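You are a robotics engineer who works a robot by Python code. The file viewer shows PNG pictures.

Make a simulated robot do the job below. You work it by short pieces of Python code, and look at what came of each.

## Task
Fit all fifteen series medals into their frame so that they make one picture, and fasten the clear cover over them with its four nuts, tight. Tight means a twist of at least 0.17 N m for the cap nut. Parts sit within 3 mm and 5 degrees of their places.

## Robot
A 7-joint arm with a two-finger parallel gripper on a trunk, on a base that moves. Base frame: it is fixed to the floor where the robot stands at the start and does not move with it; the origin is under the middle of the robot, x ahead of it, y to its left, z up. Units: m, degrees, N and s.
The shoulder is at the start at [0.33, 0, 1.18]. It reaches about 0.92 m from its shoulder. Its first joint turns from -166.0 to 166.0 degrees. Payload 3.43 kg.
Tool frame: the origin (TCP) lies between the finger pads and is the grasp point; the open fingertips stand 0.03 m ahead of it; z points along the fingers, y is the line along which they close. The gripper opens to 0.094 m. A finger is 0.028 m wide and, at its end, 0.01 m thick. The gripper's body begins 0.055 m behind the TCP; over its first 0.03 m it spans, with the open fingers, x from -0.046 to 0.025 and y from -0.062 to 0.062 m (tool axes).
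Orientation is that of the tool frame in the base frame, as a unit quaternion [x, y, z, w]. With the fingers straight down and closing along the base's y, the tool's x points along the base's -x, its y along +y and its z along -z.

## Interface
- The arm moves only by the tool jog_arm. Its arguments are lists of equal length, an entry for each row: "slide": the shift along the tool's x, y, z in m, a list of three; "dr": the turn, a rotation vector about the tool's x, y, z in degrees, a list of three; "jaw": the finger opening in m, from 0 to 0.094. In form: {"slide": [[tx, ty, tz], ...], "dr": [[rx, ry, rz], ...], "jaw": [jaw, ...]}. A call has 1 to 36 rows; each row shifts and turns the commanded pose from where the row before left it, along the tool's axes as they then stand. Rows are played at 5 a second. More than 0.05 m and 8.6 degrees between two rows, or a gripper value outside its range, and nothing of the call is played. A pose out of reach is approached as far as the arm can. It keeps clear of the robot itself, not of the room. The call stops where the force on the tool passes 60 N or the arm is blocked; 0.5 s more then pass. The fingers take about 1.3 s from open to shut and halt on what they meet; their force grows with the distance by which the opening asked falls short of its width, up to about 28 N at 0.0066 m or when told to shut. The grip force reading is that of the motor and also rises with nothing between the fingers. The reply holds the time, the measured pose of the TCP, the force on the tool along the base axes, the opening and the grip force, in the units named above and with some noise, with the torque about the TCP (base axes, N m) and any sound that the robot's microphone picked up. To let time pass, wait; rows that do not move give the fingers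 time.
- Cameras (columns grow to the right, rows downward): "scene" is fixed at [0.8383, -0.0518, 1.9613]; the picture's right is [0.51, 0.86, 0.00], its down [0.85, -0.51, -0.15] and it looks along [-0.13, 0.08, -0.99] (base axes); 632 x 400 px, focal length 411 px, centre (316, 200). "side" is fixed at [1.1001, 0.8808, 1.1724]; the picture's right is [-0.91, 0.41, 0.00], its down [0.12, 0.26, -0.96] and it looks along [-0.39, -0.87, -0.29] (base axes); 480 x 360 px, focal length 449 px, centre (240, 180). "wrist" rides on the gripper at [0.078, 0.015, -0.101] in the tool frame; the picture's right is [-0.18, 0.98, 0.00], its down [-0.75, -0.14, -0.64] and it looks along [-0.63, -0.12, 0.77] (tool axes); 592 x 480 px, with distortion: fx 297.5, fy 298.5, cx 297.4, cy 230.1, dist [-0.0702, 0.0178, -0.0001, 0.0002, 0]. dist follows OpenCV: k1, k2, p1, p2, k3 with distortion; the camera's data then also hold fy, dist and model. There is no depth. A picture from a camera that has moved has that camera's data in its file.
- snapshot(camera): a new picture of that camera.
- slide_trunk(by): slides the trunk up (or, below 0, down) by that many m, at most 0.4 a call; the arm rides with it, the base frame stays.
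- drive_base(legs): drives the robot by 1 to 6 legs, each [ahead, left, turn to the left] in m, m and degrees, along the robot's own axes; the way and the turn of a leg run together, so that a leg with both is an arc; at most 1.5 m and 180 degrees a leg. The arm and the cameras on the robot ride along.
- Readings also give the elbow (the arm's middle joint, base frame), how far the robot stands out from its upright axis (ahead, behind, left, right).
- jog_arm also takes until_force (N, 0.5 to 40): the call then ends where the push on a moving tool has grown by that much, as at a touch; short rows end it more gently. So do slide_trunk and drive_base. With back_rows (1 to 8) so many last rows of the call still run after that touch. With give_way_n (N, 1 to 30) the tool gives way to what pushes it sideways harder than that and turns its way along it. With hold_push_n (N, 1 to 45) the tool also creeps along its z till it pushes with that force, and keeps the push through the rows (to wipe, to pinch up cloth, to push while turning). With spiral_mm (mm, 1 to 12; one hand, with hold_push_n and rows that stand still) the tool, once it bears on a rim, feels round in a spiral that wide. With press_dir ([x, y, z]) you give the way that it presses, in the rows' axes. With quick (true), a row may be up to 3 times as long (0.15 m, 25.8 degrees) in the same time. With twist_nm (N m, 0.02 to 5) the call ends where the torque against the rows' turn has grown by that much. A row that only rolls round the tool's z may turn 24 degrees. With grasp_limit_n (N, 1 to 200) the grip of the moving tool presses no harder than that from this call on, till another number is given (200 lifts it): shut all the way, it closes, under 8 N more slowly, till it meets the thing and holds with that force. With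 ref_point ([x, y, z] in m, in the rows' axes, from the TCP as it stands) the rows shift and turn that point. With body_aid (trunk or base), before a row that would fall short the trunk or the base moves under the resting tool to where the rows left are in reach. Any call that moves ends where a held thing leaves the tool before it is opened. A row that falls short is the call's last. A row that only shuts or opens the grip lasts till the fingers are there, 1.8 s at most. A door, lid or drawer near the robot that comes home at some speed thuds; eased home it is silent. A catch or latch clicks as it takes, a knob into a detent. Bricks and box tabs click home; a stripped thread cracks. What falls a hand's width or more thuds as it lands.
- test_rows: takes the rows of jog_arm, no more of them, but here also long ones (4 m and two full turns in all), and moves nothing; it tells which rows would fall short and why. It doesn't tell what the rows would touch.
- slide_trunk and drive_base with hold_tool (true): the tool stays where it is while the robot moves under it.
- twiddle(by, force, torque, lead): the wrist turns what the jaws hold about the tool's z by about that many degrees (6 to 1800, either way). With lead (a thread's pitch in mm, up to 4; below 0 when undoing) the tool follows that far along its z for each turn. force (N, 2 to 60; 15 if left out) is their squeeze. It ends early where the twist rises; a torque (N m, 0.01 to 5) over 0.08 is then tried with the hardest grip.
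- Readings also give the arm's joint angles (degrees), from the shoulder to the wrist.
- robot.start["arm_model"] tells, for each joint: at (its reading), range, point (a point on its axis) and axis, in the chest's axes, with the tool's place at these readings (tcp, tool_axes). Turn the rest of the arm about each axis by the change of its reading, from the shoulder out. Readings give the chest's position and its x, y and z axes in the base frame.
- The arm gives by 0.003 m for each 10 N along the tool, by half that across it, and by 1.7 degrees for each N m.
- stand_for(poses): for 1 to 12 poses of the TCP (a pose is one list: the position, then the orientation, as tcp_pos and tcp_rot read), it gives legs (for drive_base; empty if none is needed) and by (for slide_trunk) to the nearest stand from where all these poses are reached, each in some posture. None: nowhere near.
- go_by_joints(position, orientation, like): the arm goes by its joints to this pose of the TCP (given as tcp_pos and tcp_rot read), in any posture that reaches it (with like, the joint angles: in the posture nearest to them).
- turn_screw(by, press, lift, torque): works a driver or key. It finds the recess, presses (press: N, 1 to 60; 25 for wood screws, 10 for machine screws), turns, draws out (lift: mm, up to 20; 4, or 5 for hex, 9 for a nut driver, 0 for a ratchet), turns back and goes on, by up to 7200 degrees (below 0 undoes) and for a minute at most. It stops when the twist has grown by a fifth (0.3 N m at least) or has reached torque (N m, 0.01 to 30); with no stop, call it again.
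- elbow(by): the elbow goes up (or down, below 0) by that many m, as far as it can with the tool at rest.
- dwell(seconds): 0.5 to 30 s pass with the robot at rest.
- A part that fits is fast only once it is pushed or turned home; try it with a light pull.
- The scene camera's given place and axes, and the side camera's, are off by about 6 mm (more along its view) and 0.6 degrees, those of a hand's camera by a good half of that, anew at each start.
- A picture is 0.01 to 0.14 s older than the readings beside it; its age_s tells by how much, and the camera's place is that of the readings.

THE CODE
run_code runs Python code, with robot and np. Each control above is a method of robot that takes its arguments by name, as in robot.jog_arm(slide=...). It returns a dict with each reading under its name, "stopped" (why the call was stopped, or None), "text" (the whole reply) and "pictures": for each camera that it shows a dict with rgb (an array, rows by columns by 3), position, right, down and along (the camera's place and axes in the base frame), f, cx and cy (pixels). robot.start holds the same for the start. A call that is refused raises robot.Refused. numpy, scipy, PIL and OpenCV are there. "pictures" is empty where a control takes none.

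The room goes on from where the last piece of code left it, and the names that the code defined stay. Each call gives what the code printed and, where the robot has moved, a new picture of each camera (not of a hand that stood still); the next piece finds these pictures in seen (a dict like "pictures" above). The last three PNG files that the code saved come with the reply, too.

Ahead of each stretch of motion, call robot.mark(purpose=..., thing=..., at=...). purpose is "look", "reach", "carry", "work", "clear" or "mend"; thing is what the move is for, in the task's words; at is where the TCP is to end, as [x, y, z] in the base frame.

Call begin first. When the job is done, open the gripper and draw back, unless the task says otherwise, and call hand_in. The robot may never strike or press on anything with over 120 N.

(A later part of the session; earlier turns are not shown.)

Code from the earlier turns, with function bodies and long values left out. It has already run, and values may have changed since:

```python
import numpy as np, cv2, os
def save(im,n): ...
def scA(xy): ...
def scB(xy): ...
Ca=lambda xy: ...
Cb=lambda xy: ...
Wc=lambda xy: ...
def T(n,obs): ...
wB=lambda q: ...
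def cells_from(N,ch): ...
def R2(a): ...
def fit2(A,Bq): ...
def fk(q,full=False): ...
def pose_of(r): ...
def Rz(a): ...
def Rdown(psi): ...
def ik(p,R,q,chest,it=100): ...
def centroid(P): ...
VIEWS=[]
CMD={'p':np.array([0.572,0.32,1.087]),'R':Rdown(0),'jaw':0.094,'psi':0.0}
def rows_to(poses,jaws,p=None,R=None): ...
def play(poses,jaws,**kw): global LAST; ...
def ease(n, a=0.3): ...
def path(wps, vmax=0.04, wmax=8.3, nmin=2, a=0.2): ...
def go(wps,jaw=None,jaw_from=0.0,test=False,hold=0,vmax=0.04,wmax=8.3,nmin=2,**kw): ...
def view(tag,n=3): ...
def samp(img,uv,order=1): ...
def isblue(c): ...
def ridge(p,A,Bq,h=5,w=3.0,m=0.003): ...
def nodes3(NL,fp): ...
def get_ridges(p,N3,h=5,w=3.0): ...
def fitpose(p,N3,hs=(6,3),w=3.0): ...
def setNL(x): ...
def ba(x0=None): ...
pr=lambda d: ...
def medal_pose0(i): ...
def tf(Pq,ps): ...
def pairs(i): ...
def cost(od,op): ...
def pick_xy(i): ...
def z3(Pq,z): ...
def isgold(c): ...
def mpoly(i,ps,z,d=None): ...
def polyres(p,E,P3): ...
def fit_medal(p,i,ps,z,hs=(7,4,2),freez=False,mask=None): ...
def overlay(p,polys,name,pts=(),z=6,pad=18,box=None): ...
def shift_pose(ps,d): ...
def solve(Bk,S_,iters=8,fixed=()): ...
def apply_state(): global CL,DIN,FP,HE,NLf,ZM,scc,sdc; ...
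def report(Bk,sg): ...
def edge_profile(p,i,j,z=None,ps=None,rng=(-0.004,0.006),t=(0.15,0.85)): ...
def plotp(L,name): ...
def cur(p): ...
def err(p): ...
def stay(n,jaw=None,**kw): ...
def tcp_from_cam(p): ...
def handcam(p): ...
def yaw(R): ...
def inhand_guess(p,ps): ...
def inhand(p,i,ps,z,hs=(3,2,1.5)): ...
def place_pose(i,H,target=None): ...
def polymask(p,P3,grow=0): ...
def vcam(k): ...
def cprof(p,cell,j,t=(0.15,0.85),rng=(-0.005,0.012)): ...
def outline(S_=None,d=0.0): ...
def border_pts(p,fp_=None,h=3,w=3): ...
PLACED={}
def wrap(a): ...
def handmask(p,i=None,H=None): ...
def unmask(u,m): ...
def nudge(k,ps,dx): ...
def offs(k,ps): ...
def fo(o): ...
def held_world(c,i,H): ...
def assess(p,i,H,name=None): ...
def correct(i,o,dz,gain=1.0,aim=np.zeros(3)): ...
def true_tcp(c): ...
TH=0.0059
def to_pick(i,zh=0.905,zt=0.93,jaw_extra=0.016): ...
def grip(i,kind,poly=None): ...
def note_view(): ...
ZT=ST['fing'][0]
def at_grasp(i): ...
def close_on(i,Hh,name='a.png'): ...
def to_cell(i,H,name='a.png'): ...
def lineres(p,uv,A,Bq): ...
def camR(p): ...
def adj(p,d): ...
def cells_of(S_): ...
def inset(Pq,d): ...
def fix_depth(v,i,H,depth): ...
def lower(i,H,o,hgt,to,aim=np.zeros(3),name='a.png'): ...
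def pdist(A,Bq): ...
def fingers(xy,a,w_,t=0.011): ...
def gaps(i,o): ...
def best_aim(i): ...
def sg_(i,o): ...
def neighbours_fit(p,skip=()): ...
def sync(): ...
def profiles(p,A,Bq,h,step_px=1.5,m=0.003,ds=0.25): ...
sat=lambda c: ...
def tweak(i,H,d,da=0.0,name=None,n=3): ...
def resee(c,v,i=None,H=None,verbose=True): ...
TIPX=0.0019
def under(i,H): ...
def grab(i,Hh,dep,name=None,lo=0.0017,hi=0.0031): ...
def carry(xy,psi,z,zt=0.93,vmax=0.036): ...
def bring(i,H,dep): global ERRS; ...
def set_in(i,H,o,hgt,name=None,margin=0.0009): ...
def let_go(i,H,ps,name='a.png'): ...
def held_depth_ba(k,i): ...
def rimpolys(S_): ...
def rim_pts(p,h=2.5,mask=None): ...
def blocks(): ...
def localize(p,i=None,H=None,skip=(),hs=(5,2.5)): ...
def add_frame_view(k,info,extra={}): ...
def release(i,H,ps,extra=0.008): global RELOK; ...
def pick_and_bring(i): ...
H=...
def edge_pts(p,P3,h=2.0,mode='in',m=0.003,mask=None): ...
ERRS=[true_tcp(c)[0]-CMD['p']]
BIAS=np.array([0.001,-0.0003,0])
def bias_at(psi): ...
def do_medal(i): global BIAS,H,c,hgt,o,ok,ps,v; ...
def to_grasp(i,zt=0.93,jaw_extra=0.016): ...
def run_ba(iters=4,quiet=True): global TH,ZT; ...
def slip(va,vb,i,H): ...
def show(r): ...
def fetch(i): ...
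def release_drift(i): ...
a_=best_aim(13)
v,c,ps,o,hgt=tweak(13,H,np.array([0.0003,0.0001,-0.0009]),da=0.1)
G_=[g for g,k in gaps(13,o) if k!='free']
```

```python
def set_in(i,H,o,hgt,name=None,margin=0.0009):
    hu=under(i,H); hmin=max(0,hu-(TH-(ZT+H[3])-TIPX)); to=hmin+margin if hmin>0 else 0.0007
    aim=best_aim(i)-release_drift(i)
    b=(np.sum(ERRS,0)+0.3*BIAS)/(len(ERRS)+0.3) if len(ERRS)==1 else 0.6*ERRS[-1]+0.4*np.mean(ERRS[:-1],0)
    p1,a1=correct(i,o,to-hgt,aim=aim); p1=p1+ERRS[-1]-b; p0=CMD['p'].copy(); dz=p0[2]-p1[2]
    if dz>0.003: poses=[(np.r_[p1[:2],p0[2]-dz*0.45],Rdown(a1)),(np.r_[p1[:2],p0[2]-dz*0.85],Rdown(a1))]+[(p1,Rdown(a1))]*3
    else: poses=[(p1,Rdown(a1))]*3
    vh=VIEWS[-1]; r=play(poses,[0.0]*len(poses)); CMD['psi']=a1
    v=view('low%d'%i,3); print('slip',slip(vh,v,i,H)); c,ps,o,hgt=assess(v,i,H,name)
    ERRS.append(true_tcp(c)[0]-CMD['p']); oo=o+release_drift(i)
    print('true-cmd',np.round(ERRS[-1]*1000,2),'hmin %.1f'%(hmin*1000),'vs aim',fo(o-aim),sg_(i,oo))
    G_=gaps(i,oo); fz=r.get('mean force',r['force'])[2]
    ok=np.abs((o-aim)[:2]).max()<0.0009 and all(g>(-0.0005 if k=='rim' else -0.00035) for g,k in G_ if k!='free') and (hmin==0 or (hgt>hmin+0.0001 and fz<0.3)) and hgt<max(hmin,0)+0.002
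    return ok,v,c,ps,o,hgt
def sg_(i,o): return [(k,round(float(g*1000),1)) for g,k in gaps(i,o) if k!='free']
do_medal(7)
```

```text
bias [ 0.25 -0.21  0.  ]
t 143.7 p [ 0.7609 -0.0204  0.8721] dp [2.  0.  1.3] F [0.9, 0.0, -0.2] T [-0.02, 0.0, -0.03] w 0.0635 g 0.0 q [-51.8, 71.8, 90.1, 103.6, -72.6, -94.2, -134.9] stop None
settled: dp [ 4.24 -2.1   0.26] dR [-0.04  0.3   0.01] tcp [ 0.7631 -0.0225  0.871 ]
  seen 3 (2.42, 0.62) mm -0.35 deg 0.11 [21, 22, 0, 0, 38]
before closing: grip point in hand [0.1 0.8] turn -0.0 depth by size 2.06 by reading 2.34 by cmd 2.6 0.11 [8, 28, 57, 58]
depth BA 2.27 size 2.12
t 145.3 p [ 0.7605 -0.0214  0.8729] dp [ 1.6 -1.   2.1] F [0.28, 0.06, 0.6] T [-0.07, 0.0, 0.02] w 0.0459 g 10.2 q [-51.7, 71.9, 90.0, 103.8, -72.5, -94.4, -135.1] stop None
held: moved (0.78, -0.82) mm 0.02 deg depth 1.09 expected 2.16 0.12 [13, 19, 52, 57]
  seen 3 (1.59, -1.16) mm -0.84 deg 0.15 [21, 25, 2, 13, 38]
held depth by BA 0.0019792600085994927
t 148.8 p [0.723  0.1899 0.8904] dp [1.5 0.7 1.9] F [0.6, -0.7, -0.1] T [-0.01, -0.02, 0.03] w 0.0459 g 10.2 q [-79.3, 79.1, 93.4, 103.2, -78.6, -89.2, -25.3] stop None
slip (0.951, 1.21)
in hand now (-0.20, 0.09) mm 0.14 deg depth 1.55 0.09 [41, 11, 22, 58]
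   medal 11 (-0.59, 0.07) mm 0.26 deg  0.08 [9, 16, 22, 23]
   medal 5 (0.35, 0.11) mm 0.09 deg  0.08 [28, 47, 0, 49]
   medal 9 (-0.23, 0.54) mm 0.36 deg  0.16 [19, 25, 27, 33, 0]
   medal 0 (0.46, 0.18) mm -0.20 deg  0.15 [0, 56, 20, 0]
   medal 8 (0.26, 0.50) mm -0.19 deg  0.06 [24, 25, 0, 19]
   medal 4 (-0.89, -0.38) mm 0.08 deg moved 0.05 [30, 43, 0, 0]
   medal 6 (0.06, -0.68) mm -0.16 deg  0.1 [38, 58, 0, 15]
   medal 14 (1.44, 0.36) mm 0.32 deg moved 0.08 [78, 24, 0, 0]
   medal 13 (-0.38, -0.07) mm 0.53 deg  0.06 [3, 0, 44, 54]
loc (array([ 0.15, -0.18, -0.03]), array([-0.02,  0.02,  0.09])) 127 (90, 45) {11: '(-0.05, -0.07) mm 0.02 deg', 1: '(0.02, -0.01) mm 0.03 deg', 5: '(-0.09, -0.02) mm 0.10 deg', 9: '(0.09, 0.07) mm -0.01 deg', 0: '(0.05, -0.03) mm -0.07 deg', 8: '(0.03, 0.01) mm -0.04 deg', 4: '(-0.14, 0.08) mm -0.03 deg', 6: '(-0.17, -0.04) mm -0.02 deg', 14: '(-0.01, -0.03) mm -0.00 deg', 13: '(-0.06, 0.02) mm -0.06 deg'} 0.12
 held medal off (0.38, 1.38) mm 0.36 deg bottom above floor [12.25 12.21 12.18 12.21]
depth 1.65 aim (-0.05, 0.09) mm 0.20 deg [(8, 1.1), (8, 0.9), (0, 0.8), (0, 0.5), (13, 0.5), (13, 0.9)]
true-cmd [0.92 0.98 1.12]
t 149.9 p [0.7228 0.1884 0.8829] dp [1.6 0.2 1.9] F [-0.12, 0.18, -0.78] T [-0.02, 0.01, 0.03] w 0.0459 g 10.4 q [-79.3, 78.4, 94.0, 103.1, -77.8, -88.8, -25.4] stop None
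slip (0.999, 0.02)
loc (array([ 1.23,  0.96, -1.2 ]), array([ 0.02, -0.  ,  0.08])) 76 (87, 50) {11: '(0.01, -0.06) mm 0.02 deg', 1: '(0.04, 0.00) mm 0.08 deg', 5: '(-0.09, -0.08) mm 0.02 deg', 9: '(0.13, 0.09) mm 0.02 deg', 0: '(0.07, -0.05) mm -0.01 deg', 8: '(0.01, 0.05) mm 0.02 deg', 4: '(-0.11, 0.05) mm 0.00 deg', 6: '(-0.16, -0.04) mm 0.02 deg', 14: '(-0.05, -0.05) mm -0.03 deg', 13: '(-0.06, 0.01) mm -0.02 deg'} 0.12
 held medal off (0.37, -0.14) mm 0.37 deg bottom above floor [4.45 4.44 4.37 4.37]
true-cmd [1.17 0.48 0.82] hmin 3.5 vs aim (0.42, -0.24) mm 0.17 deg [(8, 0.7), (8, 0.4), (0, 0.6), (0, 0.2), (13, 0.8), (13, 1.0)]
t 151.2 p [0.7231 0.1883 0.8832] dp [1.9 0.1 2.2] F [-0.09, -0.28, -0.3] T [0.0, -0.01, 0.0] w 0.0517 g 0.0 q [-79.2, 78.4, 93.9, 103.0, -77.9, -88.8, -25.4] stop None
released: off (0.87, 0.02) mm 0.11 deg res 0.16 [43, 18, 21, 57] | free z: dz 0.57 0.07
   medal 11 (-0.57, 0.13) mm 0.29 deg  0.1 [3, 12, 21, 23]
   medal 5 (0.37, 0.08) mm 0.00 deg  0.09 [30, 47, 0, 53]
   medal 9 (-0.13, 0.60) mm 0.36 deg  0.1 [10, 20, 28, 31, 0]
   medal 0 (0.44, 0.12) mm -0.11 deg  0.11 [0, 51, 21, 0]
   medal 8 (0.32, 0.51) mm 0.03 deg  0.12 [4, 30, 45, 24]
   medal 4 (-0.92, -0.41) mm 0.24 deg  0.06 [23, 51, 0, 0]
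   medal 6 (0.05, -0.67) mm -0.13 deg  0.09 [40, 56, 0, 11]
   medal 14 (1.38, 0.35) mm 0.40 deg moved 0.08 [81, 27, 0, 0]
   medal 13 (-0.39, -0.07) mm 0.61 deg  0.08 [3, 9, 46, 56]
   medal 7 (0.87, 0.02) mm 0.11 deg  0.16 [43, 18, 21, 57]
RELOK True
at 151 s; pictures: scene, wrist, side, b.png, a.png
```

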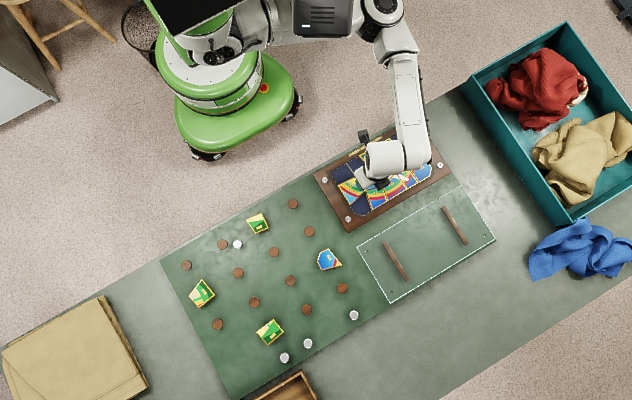

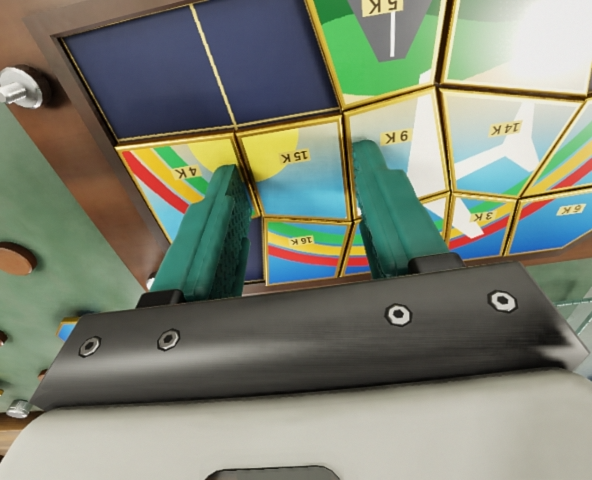

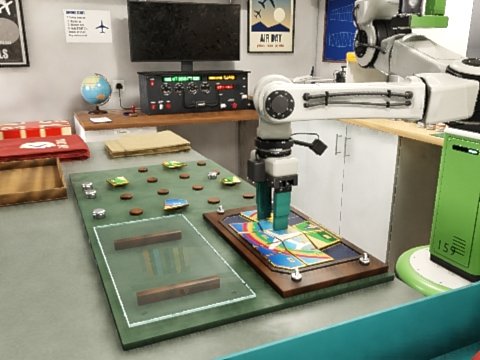

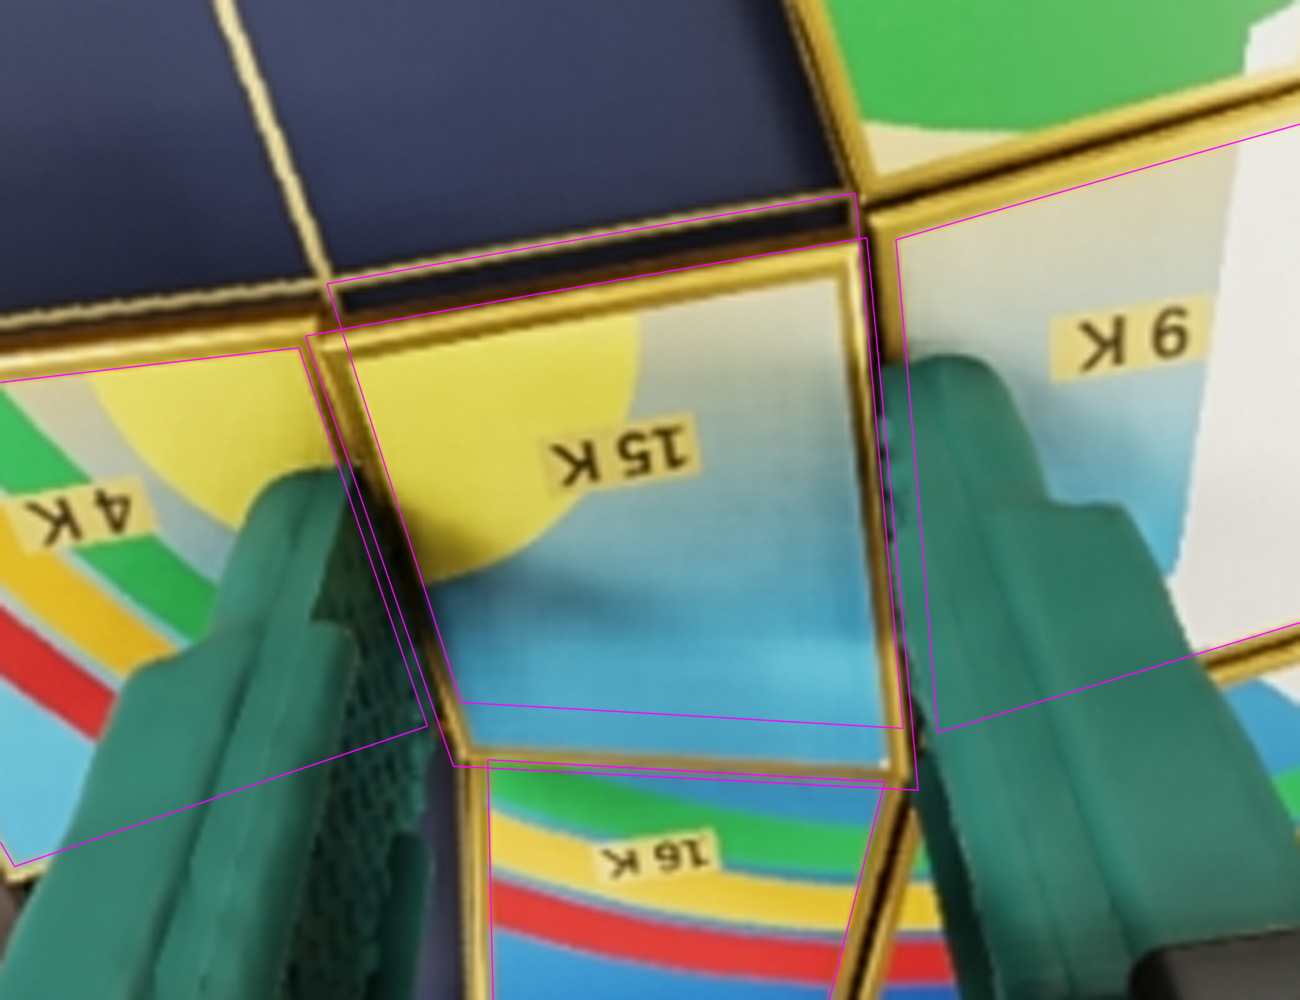

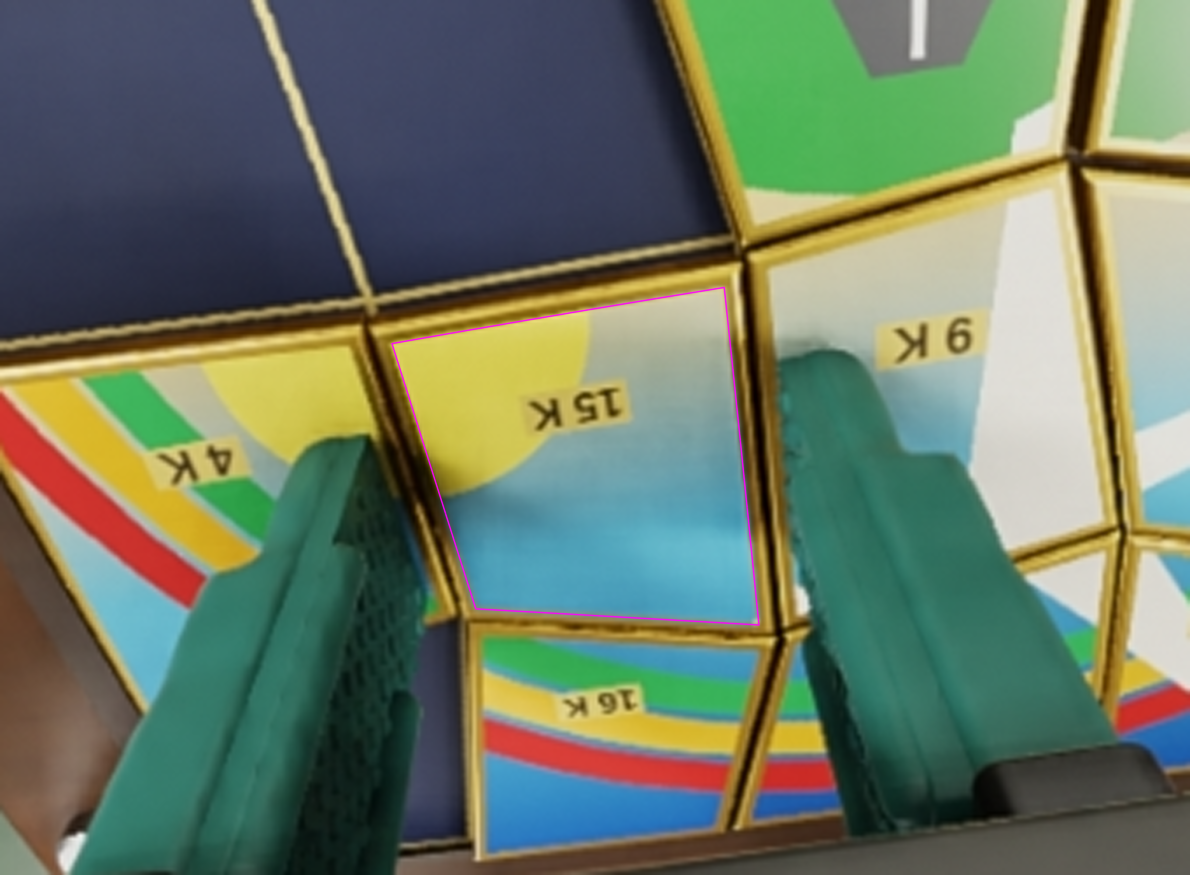

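```python
do_medal(3)
```

```text
bias [ 1.56 -1.26  0.  ]
t 153.9 p [ 0.8402 -0.0244  0.8719] dp [-0.6 -2.   1.1] F [-0.2, -0.6, -1.0] T [0.0, -0.01, -0.01] w 0.0658 g 0.0 q [-43.3, 77.4, 91.3, 85.7, -77.5, -87.8, -44.2] stop None
settled: dp [ 0.32 -0.74 -0.26] dR [ 0.29 -0.05 -0.2 ] tcp [ 0.8411 -0.0232  0.8705]
before closing: grip point in hand [0.5 1.4] turn 0.1 depth by size 2.69 by reading 2.86 by cmd 2.6 0.11 [19, 23, 24, 44, 44]
depth BA 2.69 size 2.69
t 155.6 p [ 0.8399 -0.0245  0.8717] dp [-0.9 -2.1  0.9] F [-0.11, 0.02, -0.05] T [0.0, -0.01, 0.01] w 0.0489 g 10.4 q [-43.3, 77.3, 91.3, 85.8, -77.4, -87.9, -44.3] stop None
held: moved (-0.49, -1.35) mm -0.67 deg depth 2.91 expected 2.69 0.09 [15, 23, 25, 43, 44]
held depth by BA None
t 159.3 p [0.7752 0.1271 0.8873] dp [ 0.6 -0.2  0.7] F [0.1, 0.1, -1.3] T [0.0, -0.04, 0.03] w 0.0489 g 10.8 q [-67.2, 74.7, 88.1, 98.0, -74.9, -93.8, -126.5] stop None
slip (0.891, 1.33)
in hand now (0.37, -0.17) mm 0.16 deg depth 2.44 0.11 [9, 21, 24, 44, 11]
   medal 0 (0.33, 0.24) mm -0.06 deg  0.09 [0, 53, 37, 0]
loc (array([0.29, 0.09, 1.35]), array([-0.01,  0.01,  0.01])) 43 (91, 164) {0: '(-0.05, 0.03) mm 0.01 deg', 8: '(0.15, 0.11) mm 0.00 deg'} 0.11
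 held medal off (-0.31, -0.09) mm -0.18 deg bottom above floor [10.15 10.12 10.06 10.01 10.05]
depth 2.68 aim (0.08, 0.51) mm -0.06 deg [('rim', 0.5), ('rim', 0.5), ('rim', 0.9), ('rim', 0.9), ('rim', 1.1), ('rim', 1.1), (0, 0.6), (0, 0.5), (8, 0.8), (8, 0.8)]
true-cmd [ 1.03 -2.15 -0.2 ]
t 160.4 p [0.7744 0.1263 0.8833] dp [-0.5 -0.9  1.3] F [-0.12, -0.71, -0.73] T [-0.01, 0.01, -0.01] w 0.0489 g 10.4 q [-67.1, 74.3, 88.3, 97.7, -74.5, -93.6, -126.7] stop None
slip (0.999, 0.03)
loc (array([ 0.8 , -0.49, -0.32]), array([ 0.01,  0.01, -0.  ])) 44 (89, 168) {0: '(-0.00, 0.05) mm 0.01 deg', 8: '(0.09, 0.01) mm 0.02 deg'} 0.11
 held medal off (0.35, 0.23) mm 0.33 deg bottom above floor [6.2  6.18 6.14 6.12 6.15]
true-cmd [ 1.48 -1.69  0.53] hmin 4.6 vs aim (0.22, 0.22) mm 0.39 deg [('rim', 0.4), ('rim', 0.2), ('rim', 1.0), ('rim', 0.8), ('rim', 1.4), ('rim', 1.2), (0, 1.0), (0, 0.6), (8, 0.7), (8, 0.4)]
t 161.2 p [0.7745 0.1264 0.8829] dp [-0.4 -0.8  0.9] F [0.16, -0.03, -0.64] T [-0.01, -0.04, -0.02] w 0.0547 g 0.0 q [-67.1, 74.3, 88.3, 97.6, -74.5, -93.5, -126.7] stop None
released: off (-0.02, 0.43) mm -0.48 deg res 0.1 [2, 20, 24, 44, 15] | free z: dz -0.61 0.14
   medal 0 (0.38, 0.22) mm -0.21 deg  0.1 [6, 48, 31, 0]
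   medal 8 (-0.09, -1.67) mm 0.09 deg moved 0.13 [2, 54, 21, 1]
   medal 3 (-0.02, 0.43) mm -0.48 deg  0.1 [2, 20, 24, 44, 15]
RELOK True
at 161 s; pictures: scene, wrist, side, b.png, a.png
```

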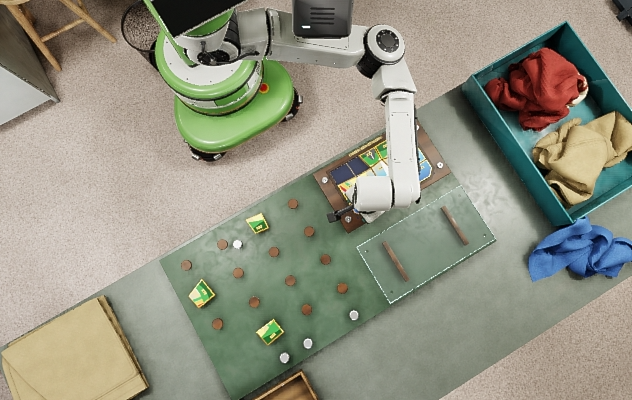

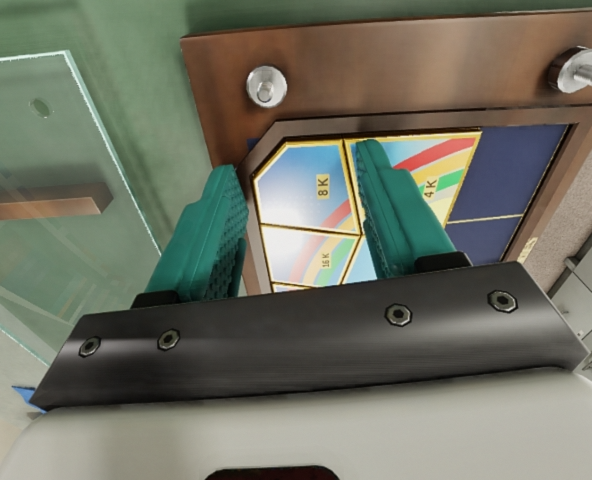

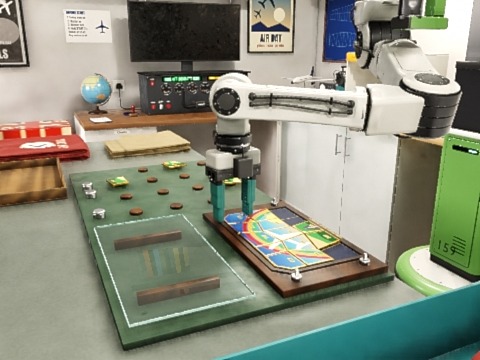

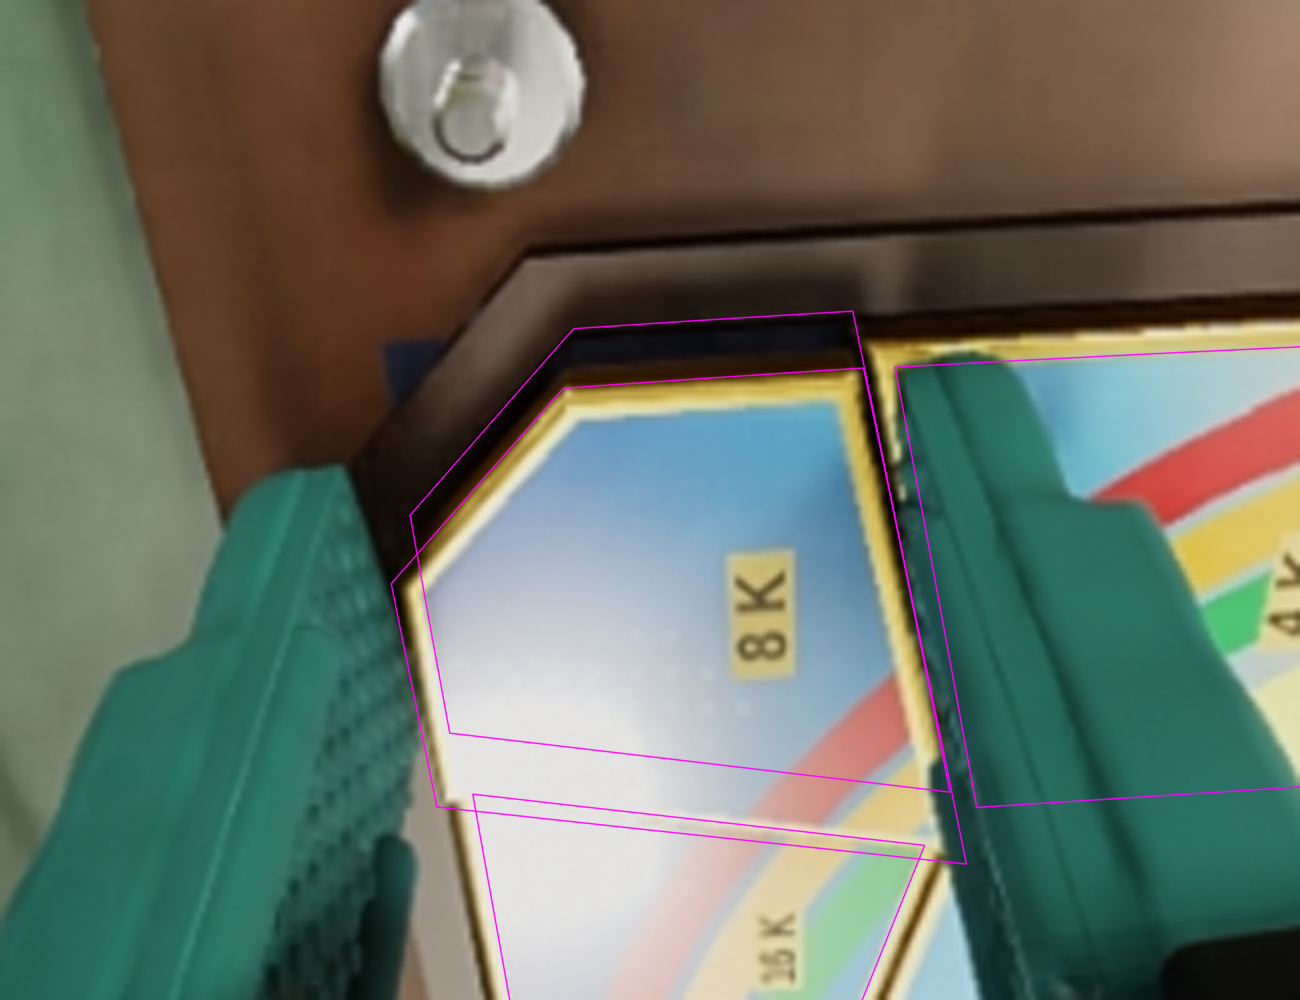

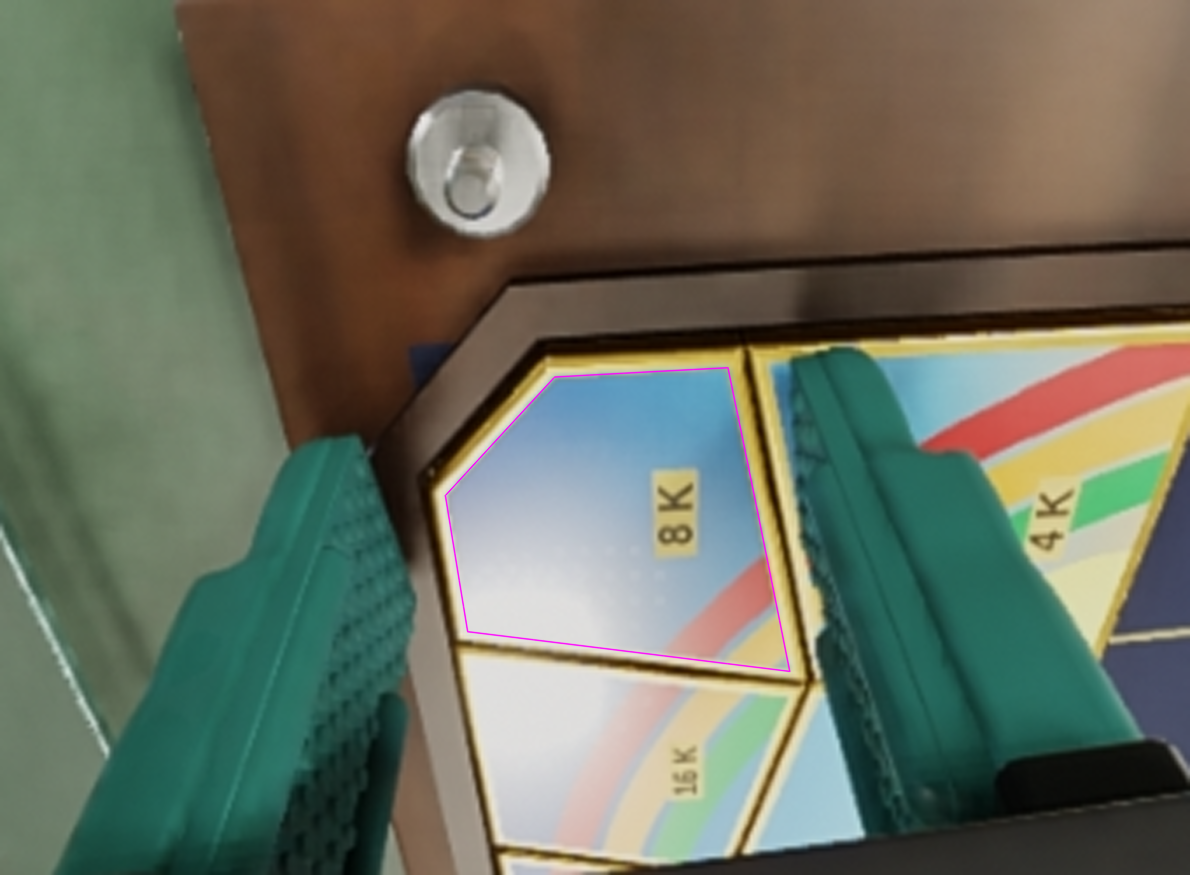

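```python
do_medal(2)
```

```text
bias [1.69 0.78 0.  ]
t 164.9 p [ 0.9352 -0.2392  0.873 ] dp [ 1.1 -0.9  2.3] F [1.0, -0.1, 0.3] T [0.01, -0.02, -0.03] w 0.0618 g 0.1 q [-3.8, 77.0, 79.1, 43.0, -73.2, -87.6, -135.8] stop None
settled: dp [ 2.68 -2.95  2.69] dR [-0.15 -0.07  0.16] tcp [ 0.9368 -0.2413  0.8734]
before closing: grip point in hand [ 2.1 -0.2] turn -0.4 depth by size 0.25 by reading -0.09 by cmd 2.6 0.09 [14, 31, 53, 52]
depth BA 0.10 size 0.23
t 165.8 p [ 0.9345 -0.2395  0.8721] dp [ 0.4 -1.2  3.6] F [-0.5, -0.8, -0.5] T [0.0, -0.05, -0.01] w 0.0618 g 0.1 q [-3.7, 76.8, 79.1, 42.9, -73.1, -87.4, -135.7] stop None
settled: dp [ 2.41 -1.6   0.86] dR [-0.18 -0.01  0.13] tcp [ 0.9365 -0.2399  0.8694]
before closing: grip point in hand [ 2.2 -0.4] turn -0.4 depth by size 2.69 by reading 3.94 by cmd 4.8 0.11 [13, 33, 53, 53]
depth now 0.002699014610906927
t 167.3 p [ 0.9348 -0.2391  0.8726] dp [ 0.7 -0.8  4.1] F [-0.14, 0.2, 0.2] T [0.0, 0.01, -0.03] w 0.0439 g 10.0 q [-3.7, 76.8, 79.0, 42.7, -73.1, -87.5, -135.5] stop None
held: moved (-0.61, 0.28) mm 0.07 deg depth 2.3 expected 2.7 0.1 [20, 30, 53, 55]
held depth by BA None
t 174.0 p [0.6715 0.1333 0.8888] dp [ 1.1 -0.1  1.5] F [0.1, -0.2, -1.0] T [0.01, 0.03, 0.0] w 0.0439 g 10.5 q [-80.8, 79.0, 95.8, 117.1, -77.6, -89.9, 54.5] stop None
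slip (0.913, 0.28)
in hand now (0.18, -0.15) mm 0.08 deg depth 2.04 0.07 [10, 32, 28, 37]
   medal 0 (0.41, 0.31) mm -0.00 deg  0.11 [48, 25, 0, 29]
   medal 8 (0.21, 0.45) mm 0.16 deg  0.1 [6, 57, 36, 0]
   medal 7 (0.84, -0.16) mm 0.16 deg  0.07 [37, 28, 10, 0]
   medal 3 (-0.13, 0.40) mm -0.60 deg  0.09 [28, 27, 21, 46, 55]
loc (array([ 0.79, -0.01, -1.  ]), array([ 0.01,  0.02, -0.02])) 27 (56, 42) {0: '(-0.04, 0.04) mm 0.03 deg', 8: '(-0.04, -0.03) mm 0.04 deg', 7: '(-0.01, -0.12) mm -0.01 deg', 3: '(-0.07, -0.09) mm -0.05 deg'} 0.11
 held medal off (0.59, -0.12) mm 0.19 deg bottom above floor [10.9  10.9  10.88 10.88]
depth 2.43 aim (0.22, 0.16) mm -0.03 deg [(0, 1.0), (0, 1.0), ('rim', 0.7), ('rim', 0.8), ('rim', 0.8), ('rim', 0.8)]
true-cmd [2.04 0.45 0.22]
t 175.0 p [0.6701 0.1336 0.8828] dp [0.1 0.1 1.1] F [-0.5, 0.04, -0.96] T [0.0, -0.01, 0.02] w 0.0439 g 10.6 q [-81.0, 78.6, 96.4, 116.9, -77.0, -89.5, 55.3] stop None
slip (0.997, 0.07)
loc (array([ 1.58, -0.03,  0.69]), array([ 0.01,  0.02, -0.01])) 0 (58, 46) {0: '(-0.07, 0.10) mm 0.01 deg', 8: '(-0.01, 0.02) mm 0.00 deg', 7: '(-0.02, -0.04) mm 0.04 deg', 3: '(-0.08, -0.03) mm -0.09 deg'} 0.12
 held medal off (0.08, 0.45) mm -0.37 deg bottom above floor [5.3  5.28 5.24 5.25]
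true-cmd [1.8  0.97 0.2 ] hmin 4.3 vs aim (-0.13, 0.45) mm -0.33 deg [(0, 1.0), (0, 1.3), ('rim', 1.1), ('rim', 1.3), ('rim', 0.5), ('rim', 0.9)]
t 176.2 p [0.6705 0.1337 0.8831] dp [0.5 0.2 1.4] F [-0.04, 0.09, -0.53] T [-0.02, 0.01, -0.03] w 0.0523 g 0.1 q [-80.9, 78.6, 96.4, 116.8, -77.0, -89.5, 55.3] stop None
released: off (0.32, 0.78) mm -0.43 deg res 0.18 [9, 31, 37, 35] | free z: dz -0.78 0.08
   medal 0 (0.40, 0.38) mm -0.06 deg  0.09 [45, 17, 2, 30]
   medal 8 (0.28, 0.53) mm 0.11 deg  0.07 [0, 58, 38, 0]
   medal 7 (0.86, -0.09) mm 0.12 deg  0.07 [39, 29, 12, 0]
   medal 3 (-0.12, 0.37) mm -0.61 deg  0.11 [28, 28, 22, 46, 56]
   medal 2 (0.33, 0.78) mm -0.41 deg  0.19 [10, 30, 40, 35]
RELOK True
at 176 s; pictures: scene, wrist, side, b.png, a.png
```

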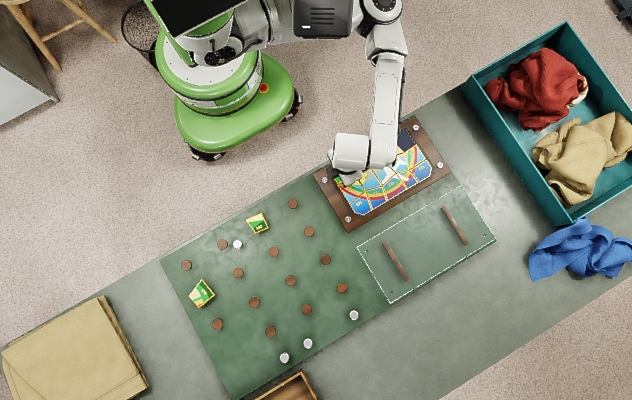

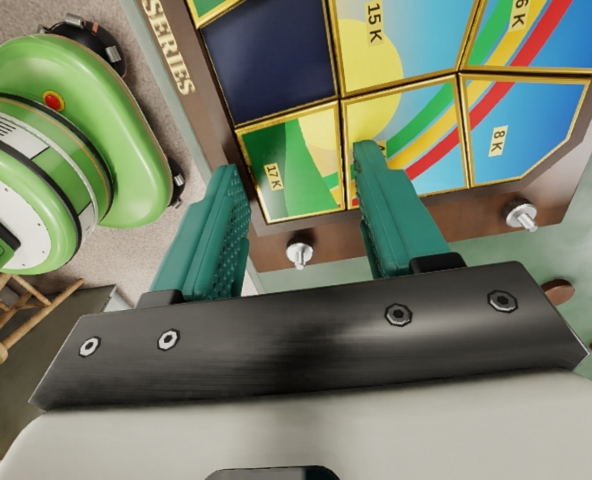

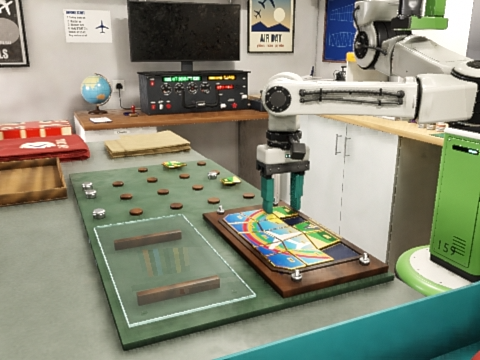

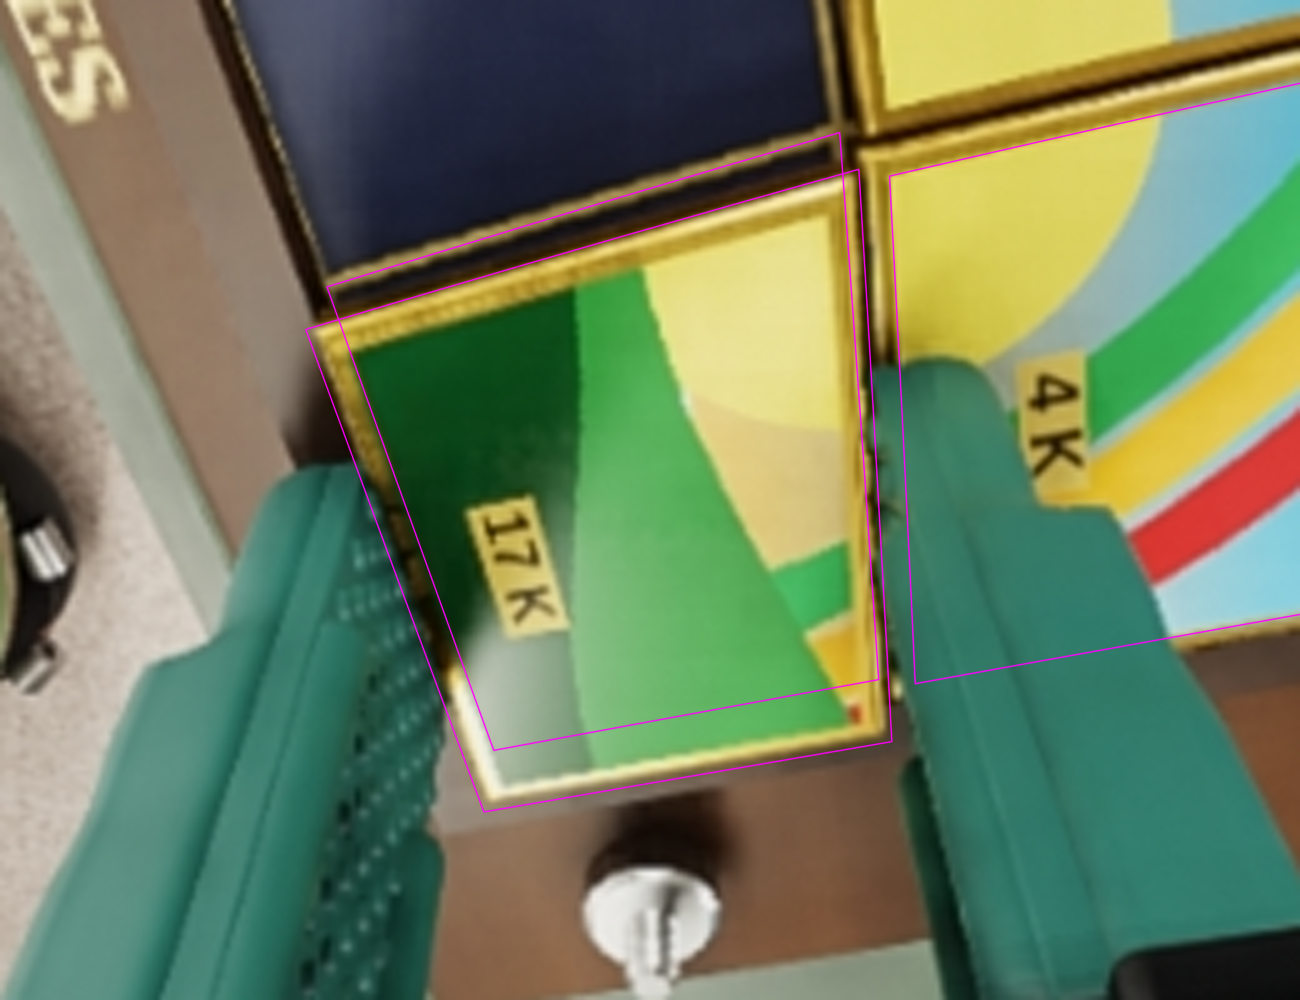

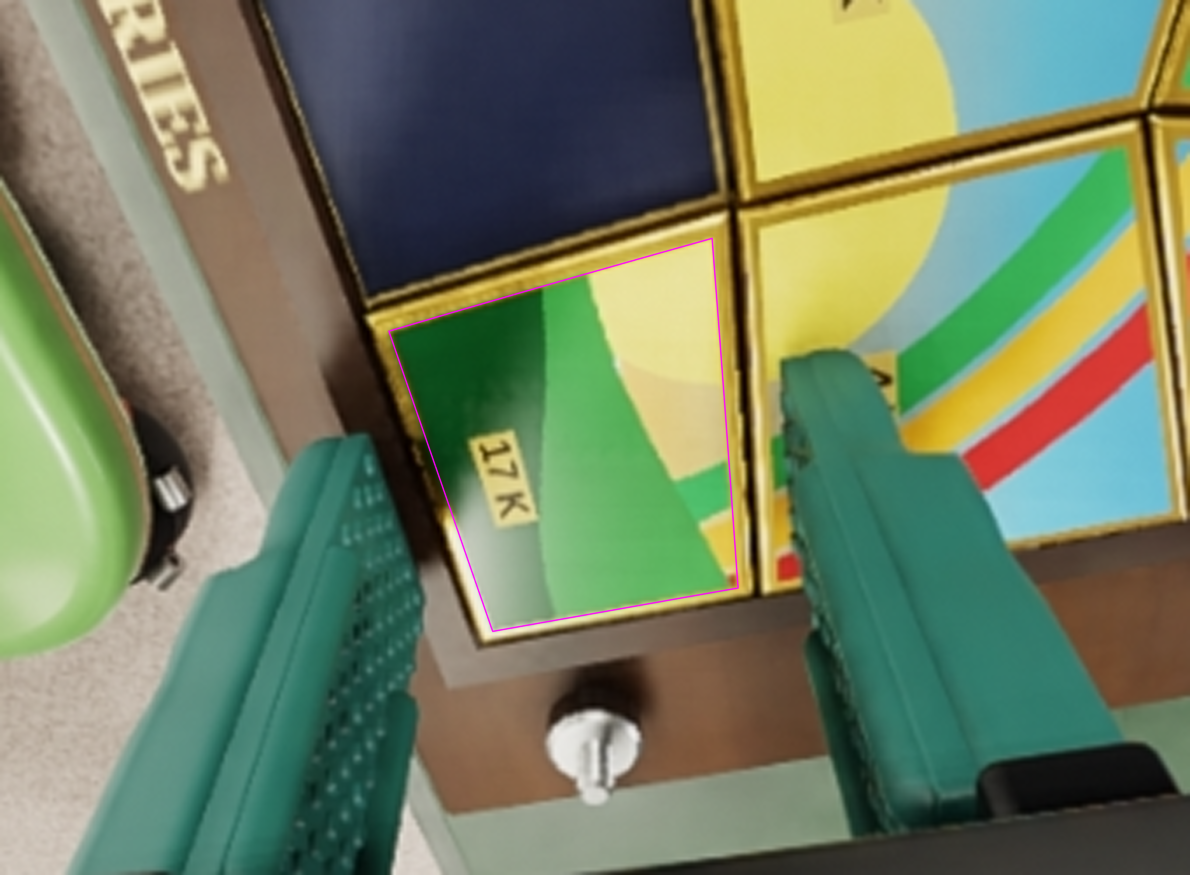

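```python
DELTA=0.0005
run_ba(4); sync(); print({a:fo(offs(a,q)) for a,q in PLACED.items()}); a_=best_aim(12); print(fo(a_),sg_(12,a_))
do_medal(12)
```

```text
{11: '(-0.50, 0.19) mm 0.25 deg', 1: '(-0.71, 0.82) mm 0.80 deg', 5: '(0.51, 0.18) mm 0.12 deg', 9: '(-0.28, 0.48) mm 0.37 deg', 0: '(0.43, 0.23) mm -0.06 deg', 8: '(0.27, 0.48) mm 0.08 deg', 4: '(-0.63, -0.53) mm 0.19 deg', 6: '(0.21, -0.64) mm -0.15 deg', 14: '(-0.01, 0.47) mm 0.22 deg', 13: '(-0.30, -0.07) mm 0.60 deg', 7: '(0.86, -0.06) mm 0.07 deg', 3: '(-0.06, 0.40) mm -0.52 deg', 2: '(0.30, 0.74) mm -0.45 deg'}
(0.79, 0.14) mm -0.36 deg [(7, 0.9), (7, 1.2), (2, 0.4), (2, 0.4), ('rim', 1.2), ('rim', 1.5), (6, 0.3), (6, 0.5)]
bias [ 1.4  -1.41  0.  ]
t 179.1 p [ 0.6712 -0.1343  0.8714] dp [ 0.6 -1.3  0.7] F [-0.3, 0.0, -0.9] T [0.0, -0.02, 0.03] w 0.0633 g 0.0 q [-39.0, 74.2, 95.5, 116.5, -73.4, -92.1, 17.8] stop None
settled: dp [ 1.    0.53 -1.14] dR [-0.18 -0.12  0.15] tcp [ 0.6716 -0.1325  0.8696]
before closing: grip point in hand [-0.  -0.1] turn -0.9 depth by size 1.48 by reading 3.74 by cmd 2.6 0.09 [0, 36, 37, 22]
depth BA 2.23 size 1.58
t 180.7 p [ 0.6715 -0.1347  0.8715] dp [ 0.9 -1.7  0.8] F [0.09, -0.24, 0.03] T [0.01, -0.03, 0.02] w 0.0453 g 10.9 q [-38.9, 74.2, 95.4, 116.4, -73.5, -92.1, 17.9] stop None
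held: moved (-0.62, 0.06) mm 0.74 deg depth 1.96 expected 1.78 0.09 [0, 36, 37, 30]
held depth by BA None
t 187.1 p [0.6713 0.1877 0.8889] dp [-0.7  0.4  1.2] F [-0.2, 0.3, -1.5] T [-0.01, -0.01, 0.01] w 0.0454 g 10.5 q [-86.9, 73.9, 91.4, 112.9, -74.3, -94.9, -115.0] stop None
slip (0.697, 0.73)
in hand now (0.00, -0.02) mm -0.07 deg depth 1.97 0.08 [2, 35, 37, 18]
   medal 1 (-0.76, 0.91) mm 1.07 deg  0.05 [38, 30, 0, 0]
   medal 0 (0.39, 0.24) mm 0.05 deg  0.13 [72, 71, 36, 26]
   medal 8 (0.41, 0.39) mm 0.01 deg  0.08 [45, 48, 34, 28]
   medal 6 (1.90, -1.21) mm -0.09 deg moved 0.07 [18, 0, 0, 24]
   medal 13 (-2.48, 0.94) mm 0.11 deg moved 0.07 [0, 0, 20, 16]
   medal 7 (0.81, -0.21) mm 0.02 deg  0.1 [36, 32, 0, 0]
   medal 3 (-0.11, 0.32) mm -0.62 deg  0.14 [30, 0, 23, 69, 48]
   medal 2 (0.34, 0.69) mm -0.41 deg  0.12 [16, 0, 66, 35]
loc (array([ 0.24, -0.31, -0.35]), array([-0.02,  0.03,  0.04])) 0 (0, 91) {1: '(-0.01, 0.05) mm 0.07 deg', 5: '(-0.11, -0.12) mm 0.01 deg', 0: '(-0.02, 0.00) mm 0.06 deg', 8: '(0.10, -0.06) mm -0.03 deg', 6: '(0.17, -0.17) mm 0.06 deg', 14: '(0.07, 0.09) mm 0.02 deg', 7: '(-0.01, -0.11) mm -0.01 deg', 3: '(-0.03, -0.05) mm -0.04 deg', 2: '(0.01, -0.02) mm -0.00 deg'} 0.13
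 held medal off (0.22, 0.20) mm -0.58 deg bottom above floor [11.62 11.43 11.3  11.45]
depth 1.87 aim (0.78, 0.11) mm -0.33 deg [(7, 0.9), (7, 1.2), (2, 0.4), (2, 0.4), ('rim', 1.2), ('rim', 1.5), (6, 0.4), (6, 0.5)]
true-cmd [ 0.77 -1.48  1.06]
t 188.2 p [0.6722 0.1866 0.8825] dp [-0.2 -0.6  1.4] F [0.03, -0.04, -0.73] T [0.01, 0.04, -0.03] w 0.0454 g 10.1 q [-86.9, 73.1, 91.9, 112.3, -73.9, -94.6, -115.1] stop None
slip (0.995, 0.12)
loc (array([ 0.7 , -0.63, -0.58]), array([-0.  ,  0.02,  0.03])) 0 (0, 91) {1: '(-0.06, 0.07) mm 0.08 deg', 0: '(0.02, -0.00) mm 0.05 deg', 8: '(0.07, -0.09) mm -0.10 deg', 6: '(0.11, -0.20) mm -0.00 deg', 14: '(-0.01, 0.12) mm 0.01 deg', 7: '(-0.00, -0.14) mm -0.00 deg', 3: '(-0.04, -0.03) mm 0.02 deg', 2: '(0.07, -0.02) mm 0.00 deg'} 0.12
 held medal off (0.62, -0.72) mm -0.03 deg bottom above floor [4.17 4.35 4.52 4.36]
true-cmd [ 0.91 -2.11  0.48] hmin 3.8 vs aim (-0.16, -0.84) mm 0.29 deg [(7, 1.2), (7, 1.3), (2, -0.3), (2, -0.6), ('rim', 1.2), ('rim', 1.2), (6, 1.2), (6, 1.1)]
t 188.9 p [0.673  0.1877 0.8819] dp [ 0.4 -0.1  0.7] F [-0.14, -0.1, -0.83] T [0.02, -0.02, 0.02] w 0.0454 g 10.0 q [-86.8, 73.2, 91.8, 112.1, -74.0, -94.6, -114.5] stop None
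slip (0.988, 0.9)
loc (array([ 1.47, -0.12,  0.6 ]), array([ 0.  ,  0.03, -0.  ])) 0 (0, 93) {1: '(-0.04, 0.02) mm 0.07 deg', 0: '(0.01, -0.02) mm 0.07 deg', 8: '(0.08, -0.11) mm -0.11 deg', 6: '(0.07, -0.15) mm -0.01 deg', 14: '(-0.00, 0.20) mm -0.04 deg', 7: '(0.00, -0.12) mm -0.01 deg', 3: '(-0.05, -0.04) mm -0.02 deg', 2: '(0.07, -0.04) mm 0.00 deg'} 0.13
 held medal off (1.08, -0.07) mm -0.55 deg bottom above floor [4.86 5.01 5.19 5.07]
true-cmd [ 1.17 -2.06  1.08] hmin 3.8 vs aim (0.31, -0.19) mm -0.22 deg [(7, 0.5), (7, 1.0), (2, 0.2), (2, 0.3), ('rim', 1.5), ('rim', 1.8), (6, 0.5), (6, 0.8)]
t 190.1 p [0.6733 0.1879 0.8822] dp [0.7 0.1 1. ] F [0.01, -0.03, 0.04] T [0.02, 0.0, 0.0] w 0.0539 g 0.0 q [-86.8, 73.2, 91.8, 112.1, -74.0, -94.6, -114.4] stop None
released: off (1.22, 0.24) mm -0.49 deg res 0.11 [0, 35, 36, 17] | free z: dz -1.04 0.09
   medal 1 (-0.84, 0.75) mm 1.12 deg  0.03 [31, 22, 0, 0]
   medal 0 (0.43, 0.20) mm 0.08 deg  0.11 [72, 74, 37, 27]
   medal 8 (0.34, 0.29) mm 0.05 deg  0.1 [47, 50, 29, 30]
   medal 6 (0.24, -0.92) mm -0.85 deg moved 0.17 [0, 22, 34, 28]
   medal 13 (-2.56, 0.89) mm 0.13 deg moved 0.08 [0, 0, 24, 25]
   medal 7 (0.83, -0.21) mm -0.05 deg  0.14 [30, 32, 1, 0]
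   medal 3 (-0.16, 0.31) mm -0.55 deg  0.06 [23, 0, 21, 70, 51]
   medal 2 (0.40, 0.49) mm -0.35 deg  0.09 [17, 0, 69, 32]
   medal 12 (1.22, 0.23) mm -0.50 deg  0.11 [0, 35, 36, 18]
RELOK False
at 190 s; pictures: scene, wrist, side, b.png, a.png
```

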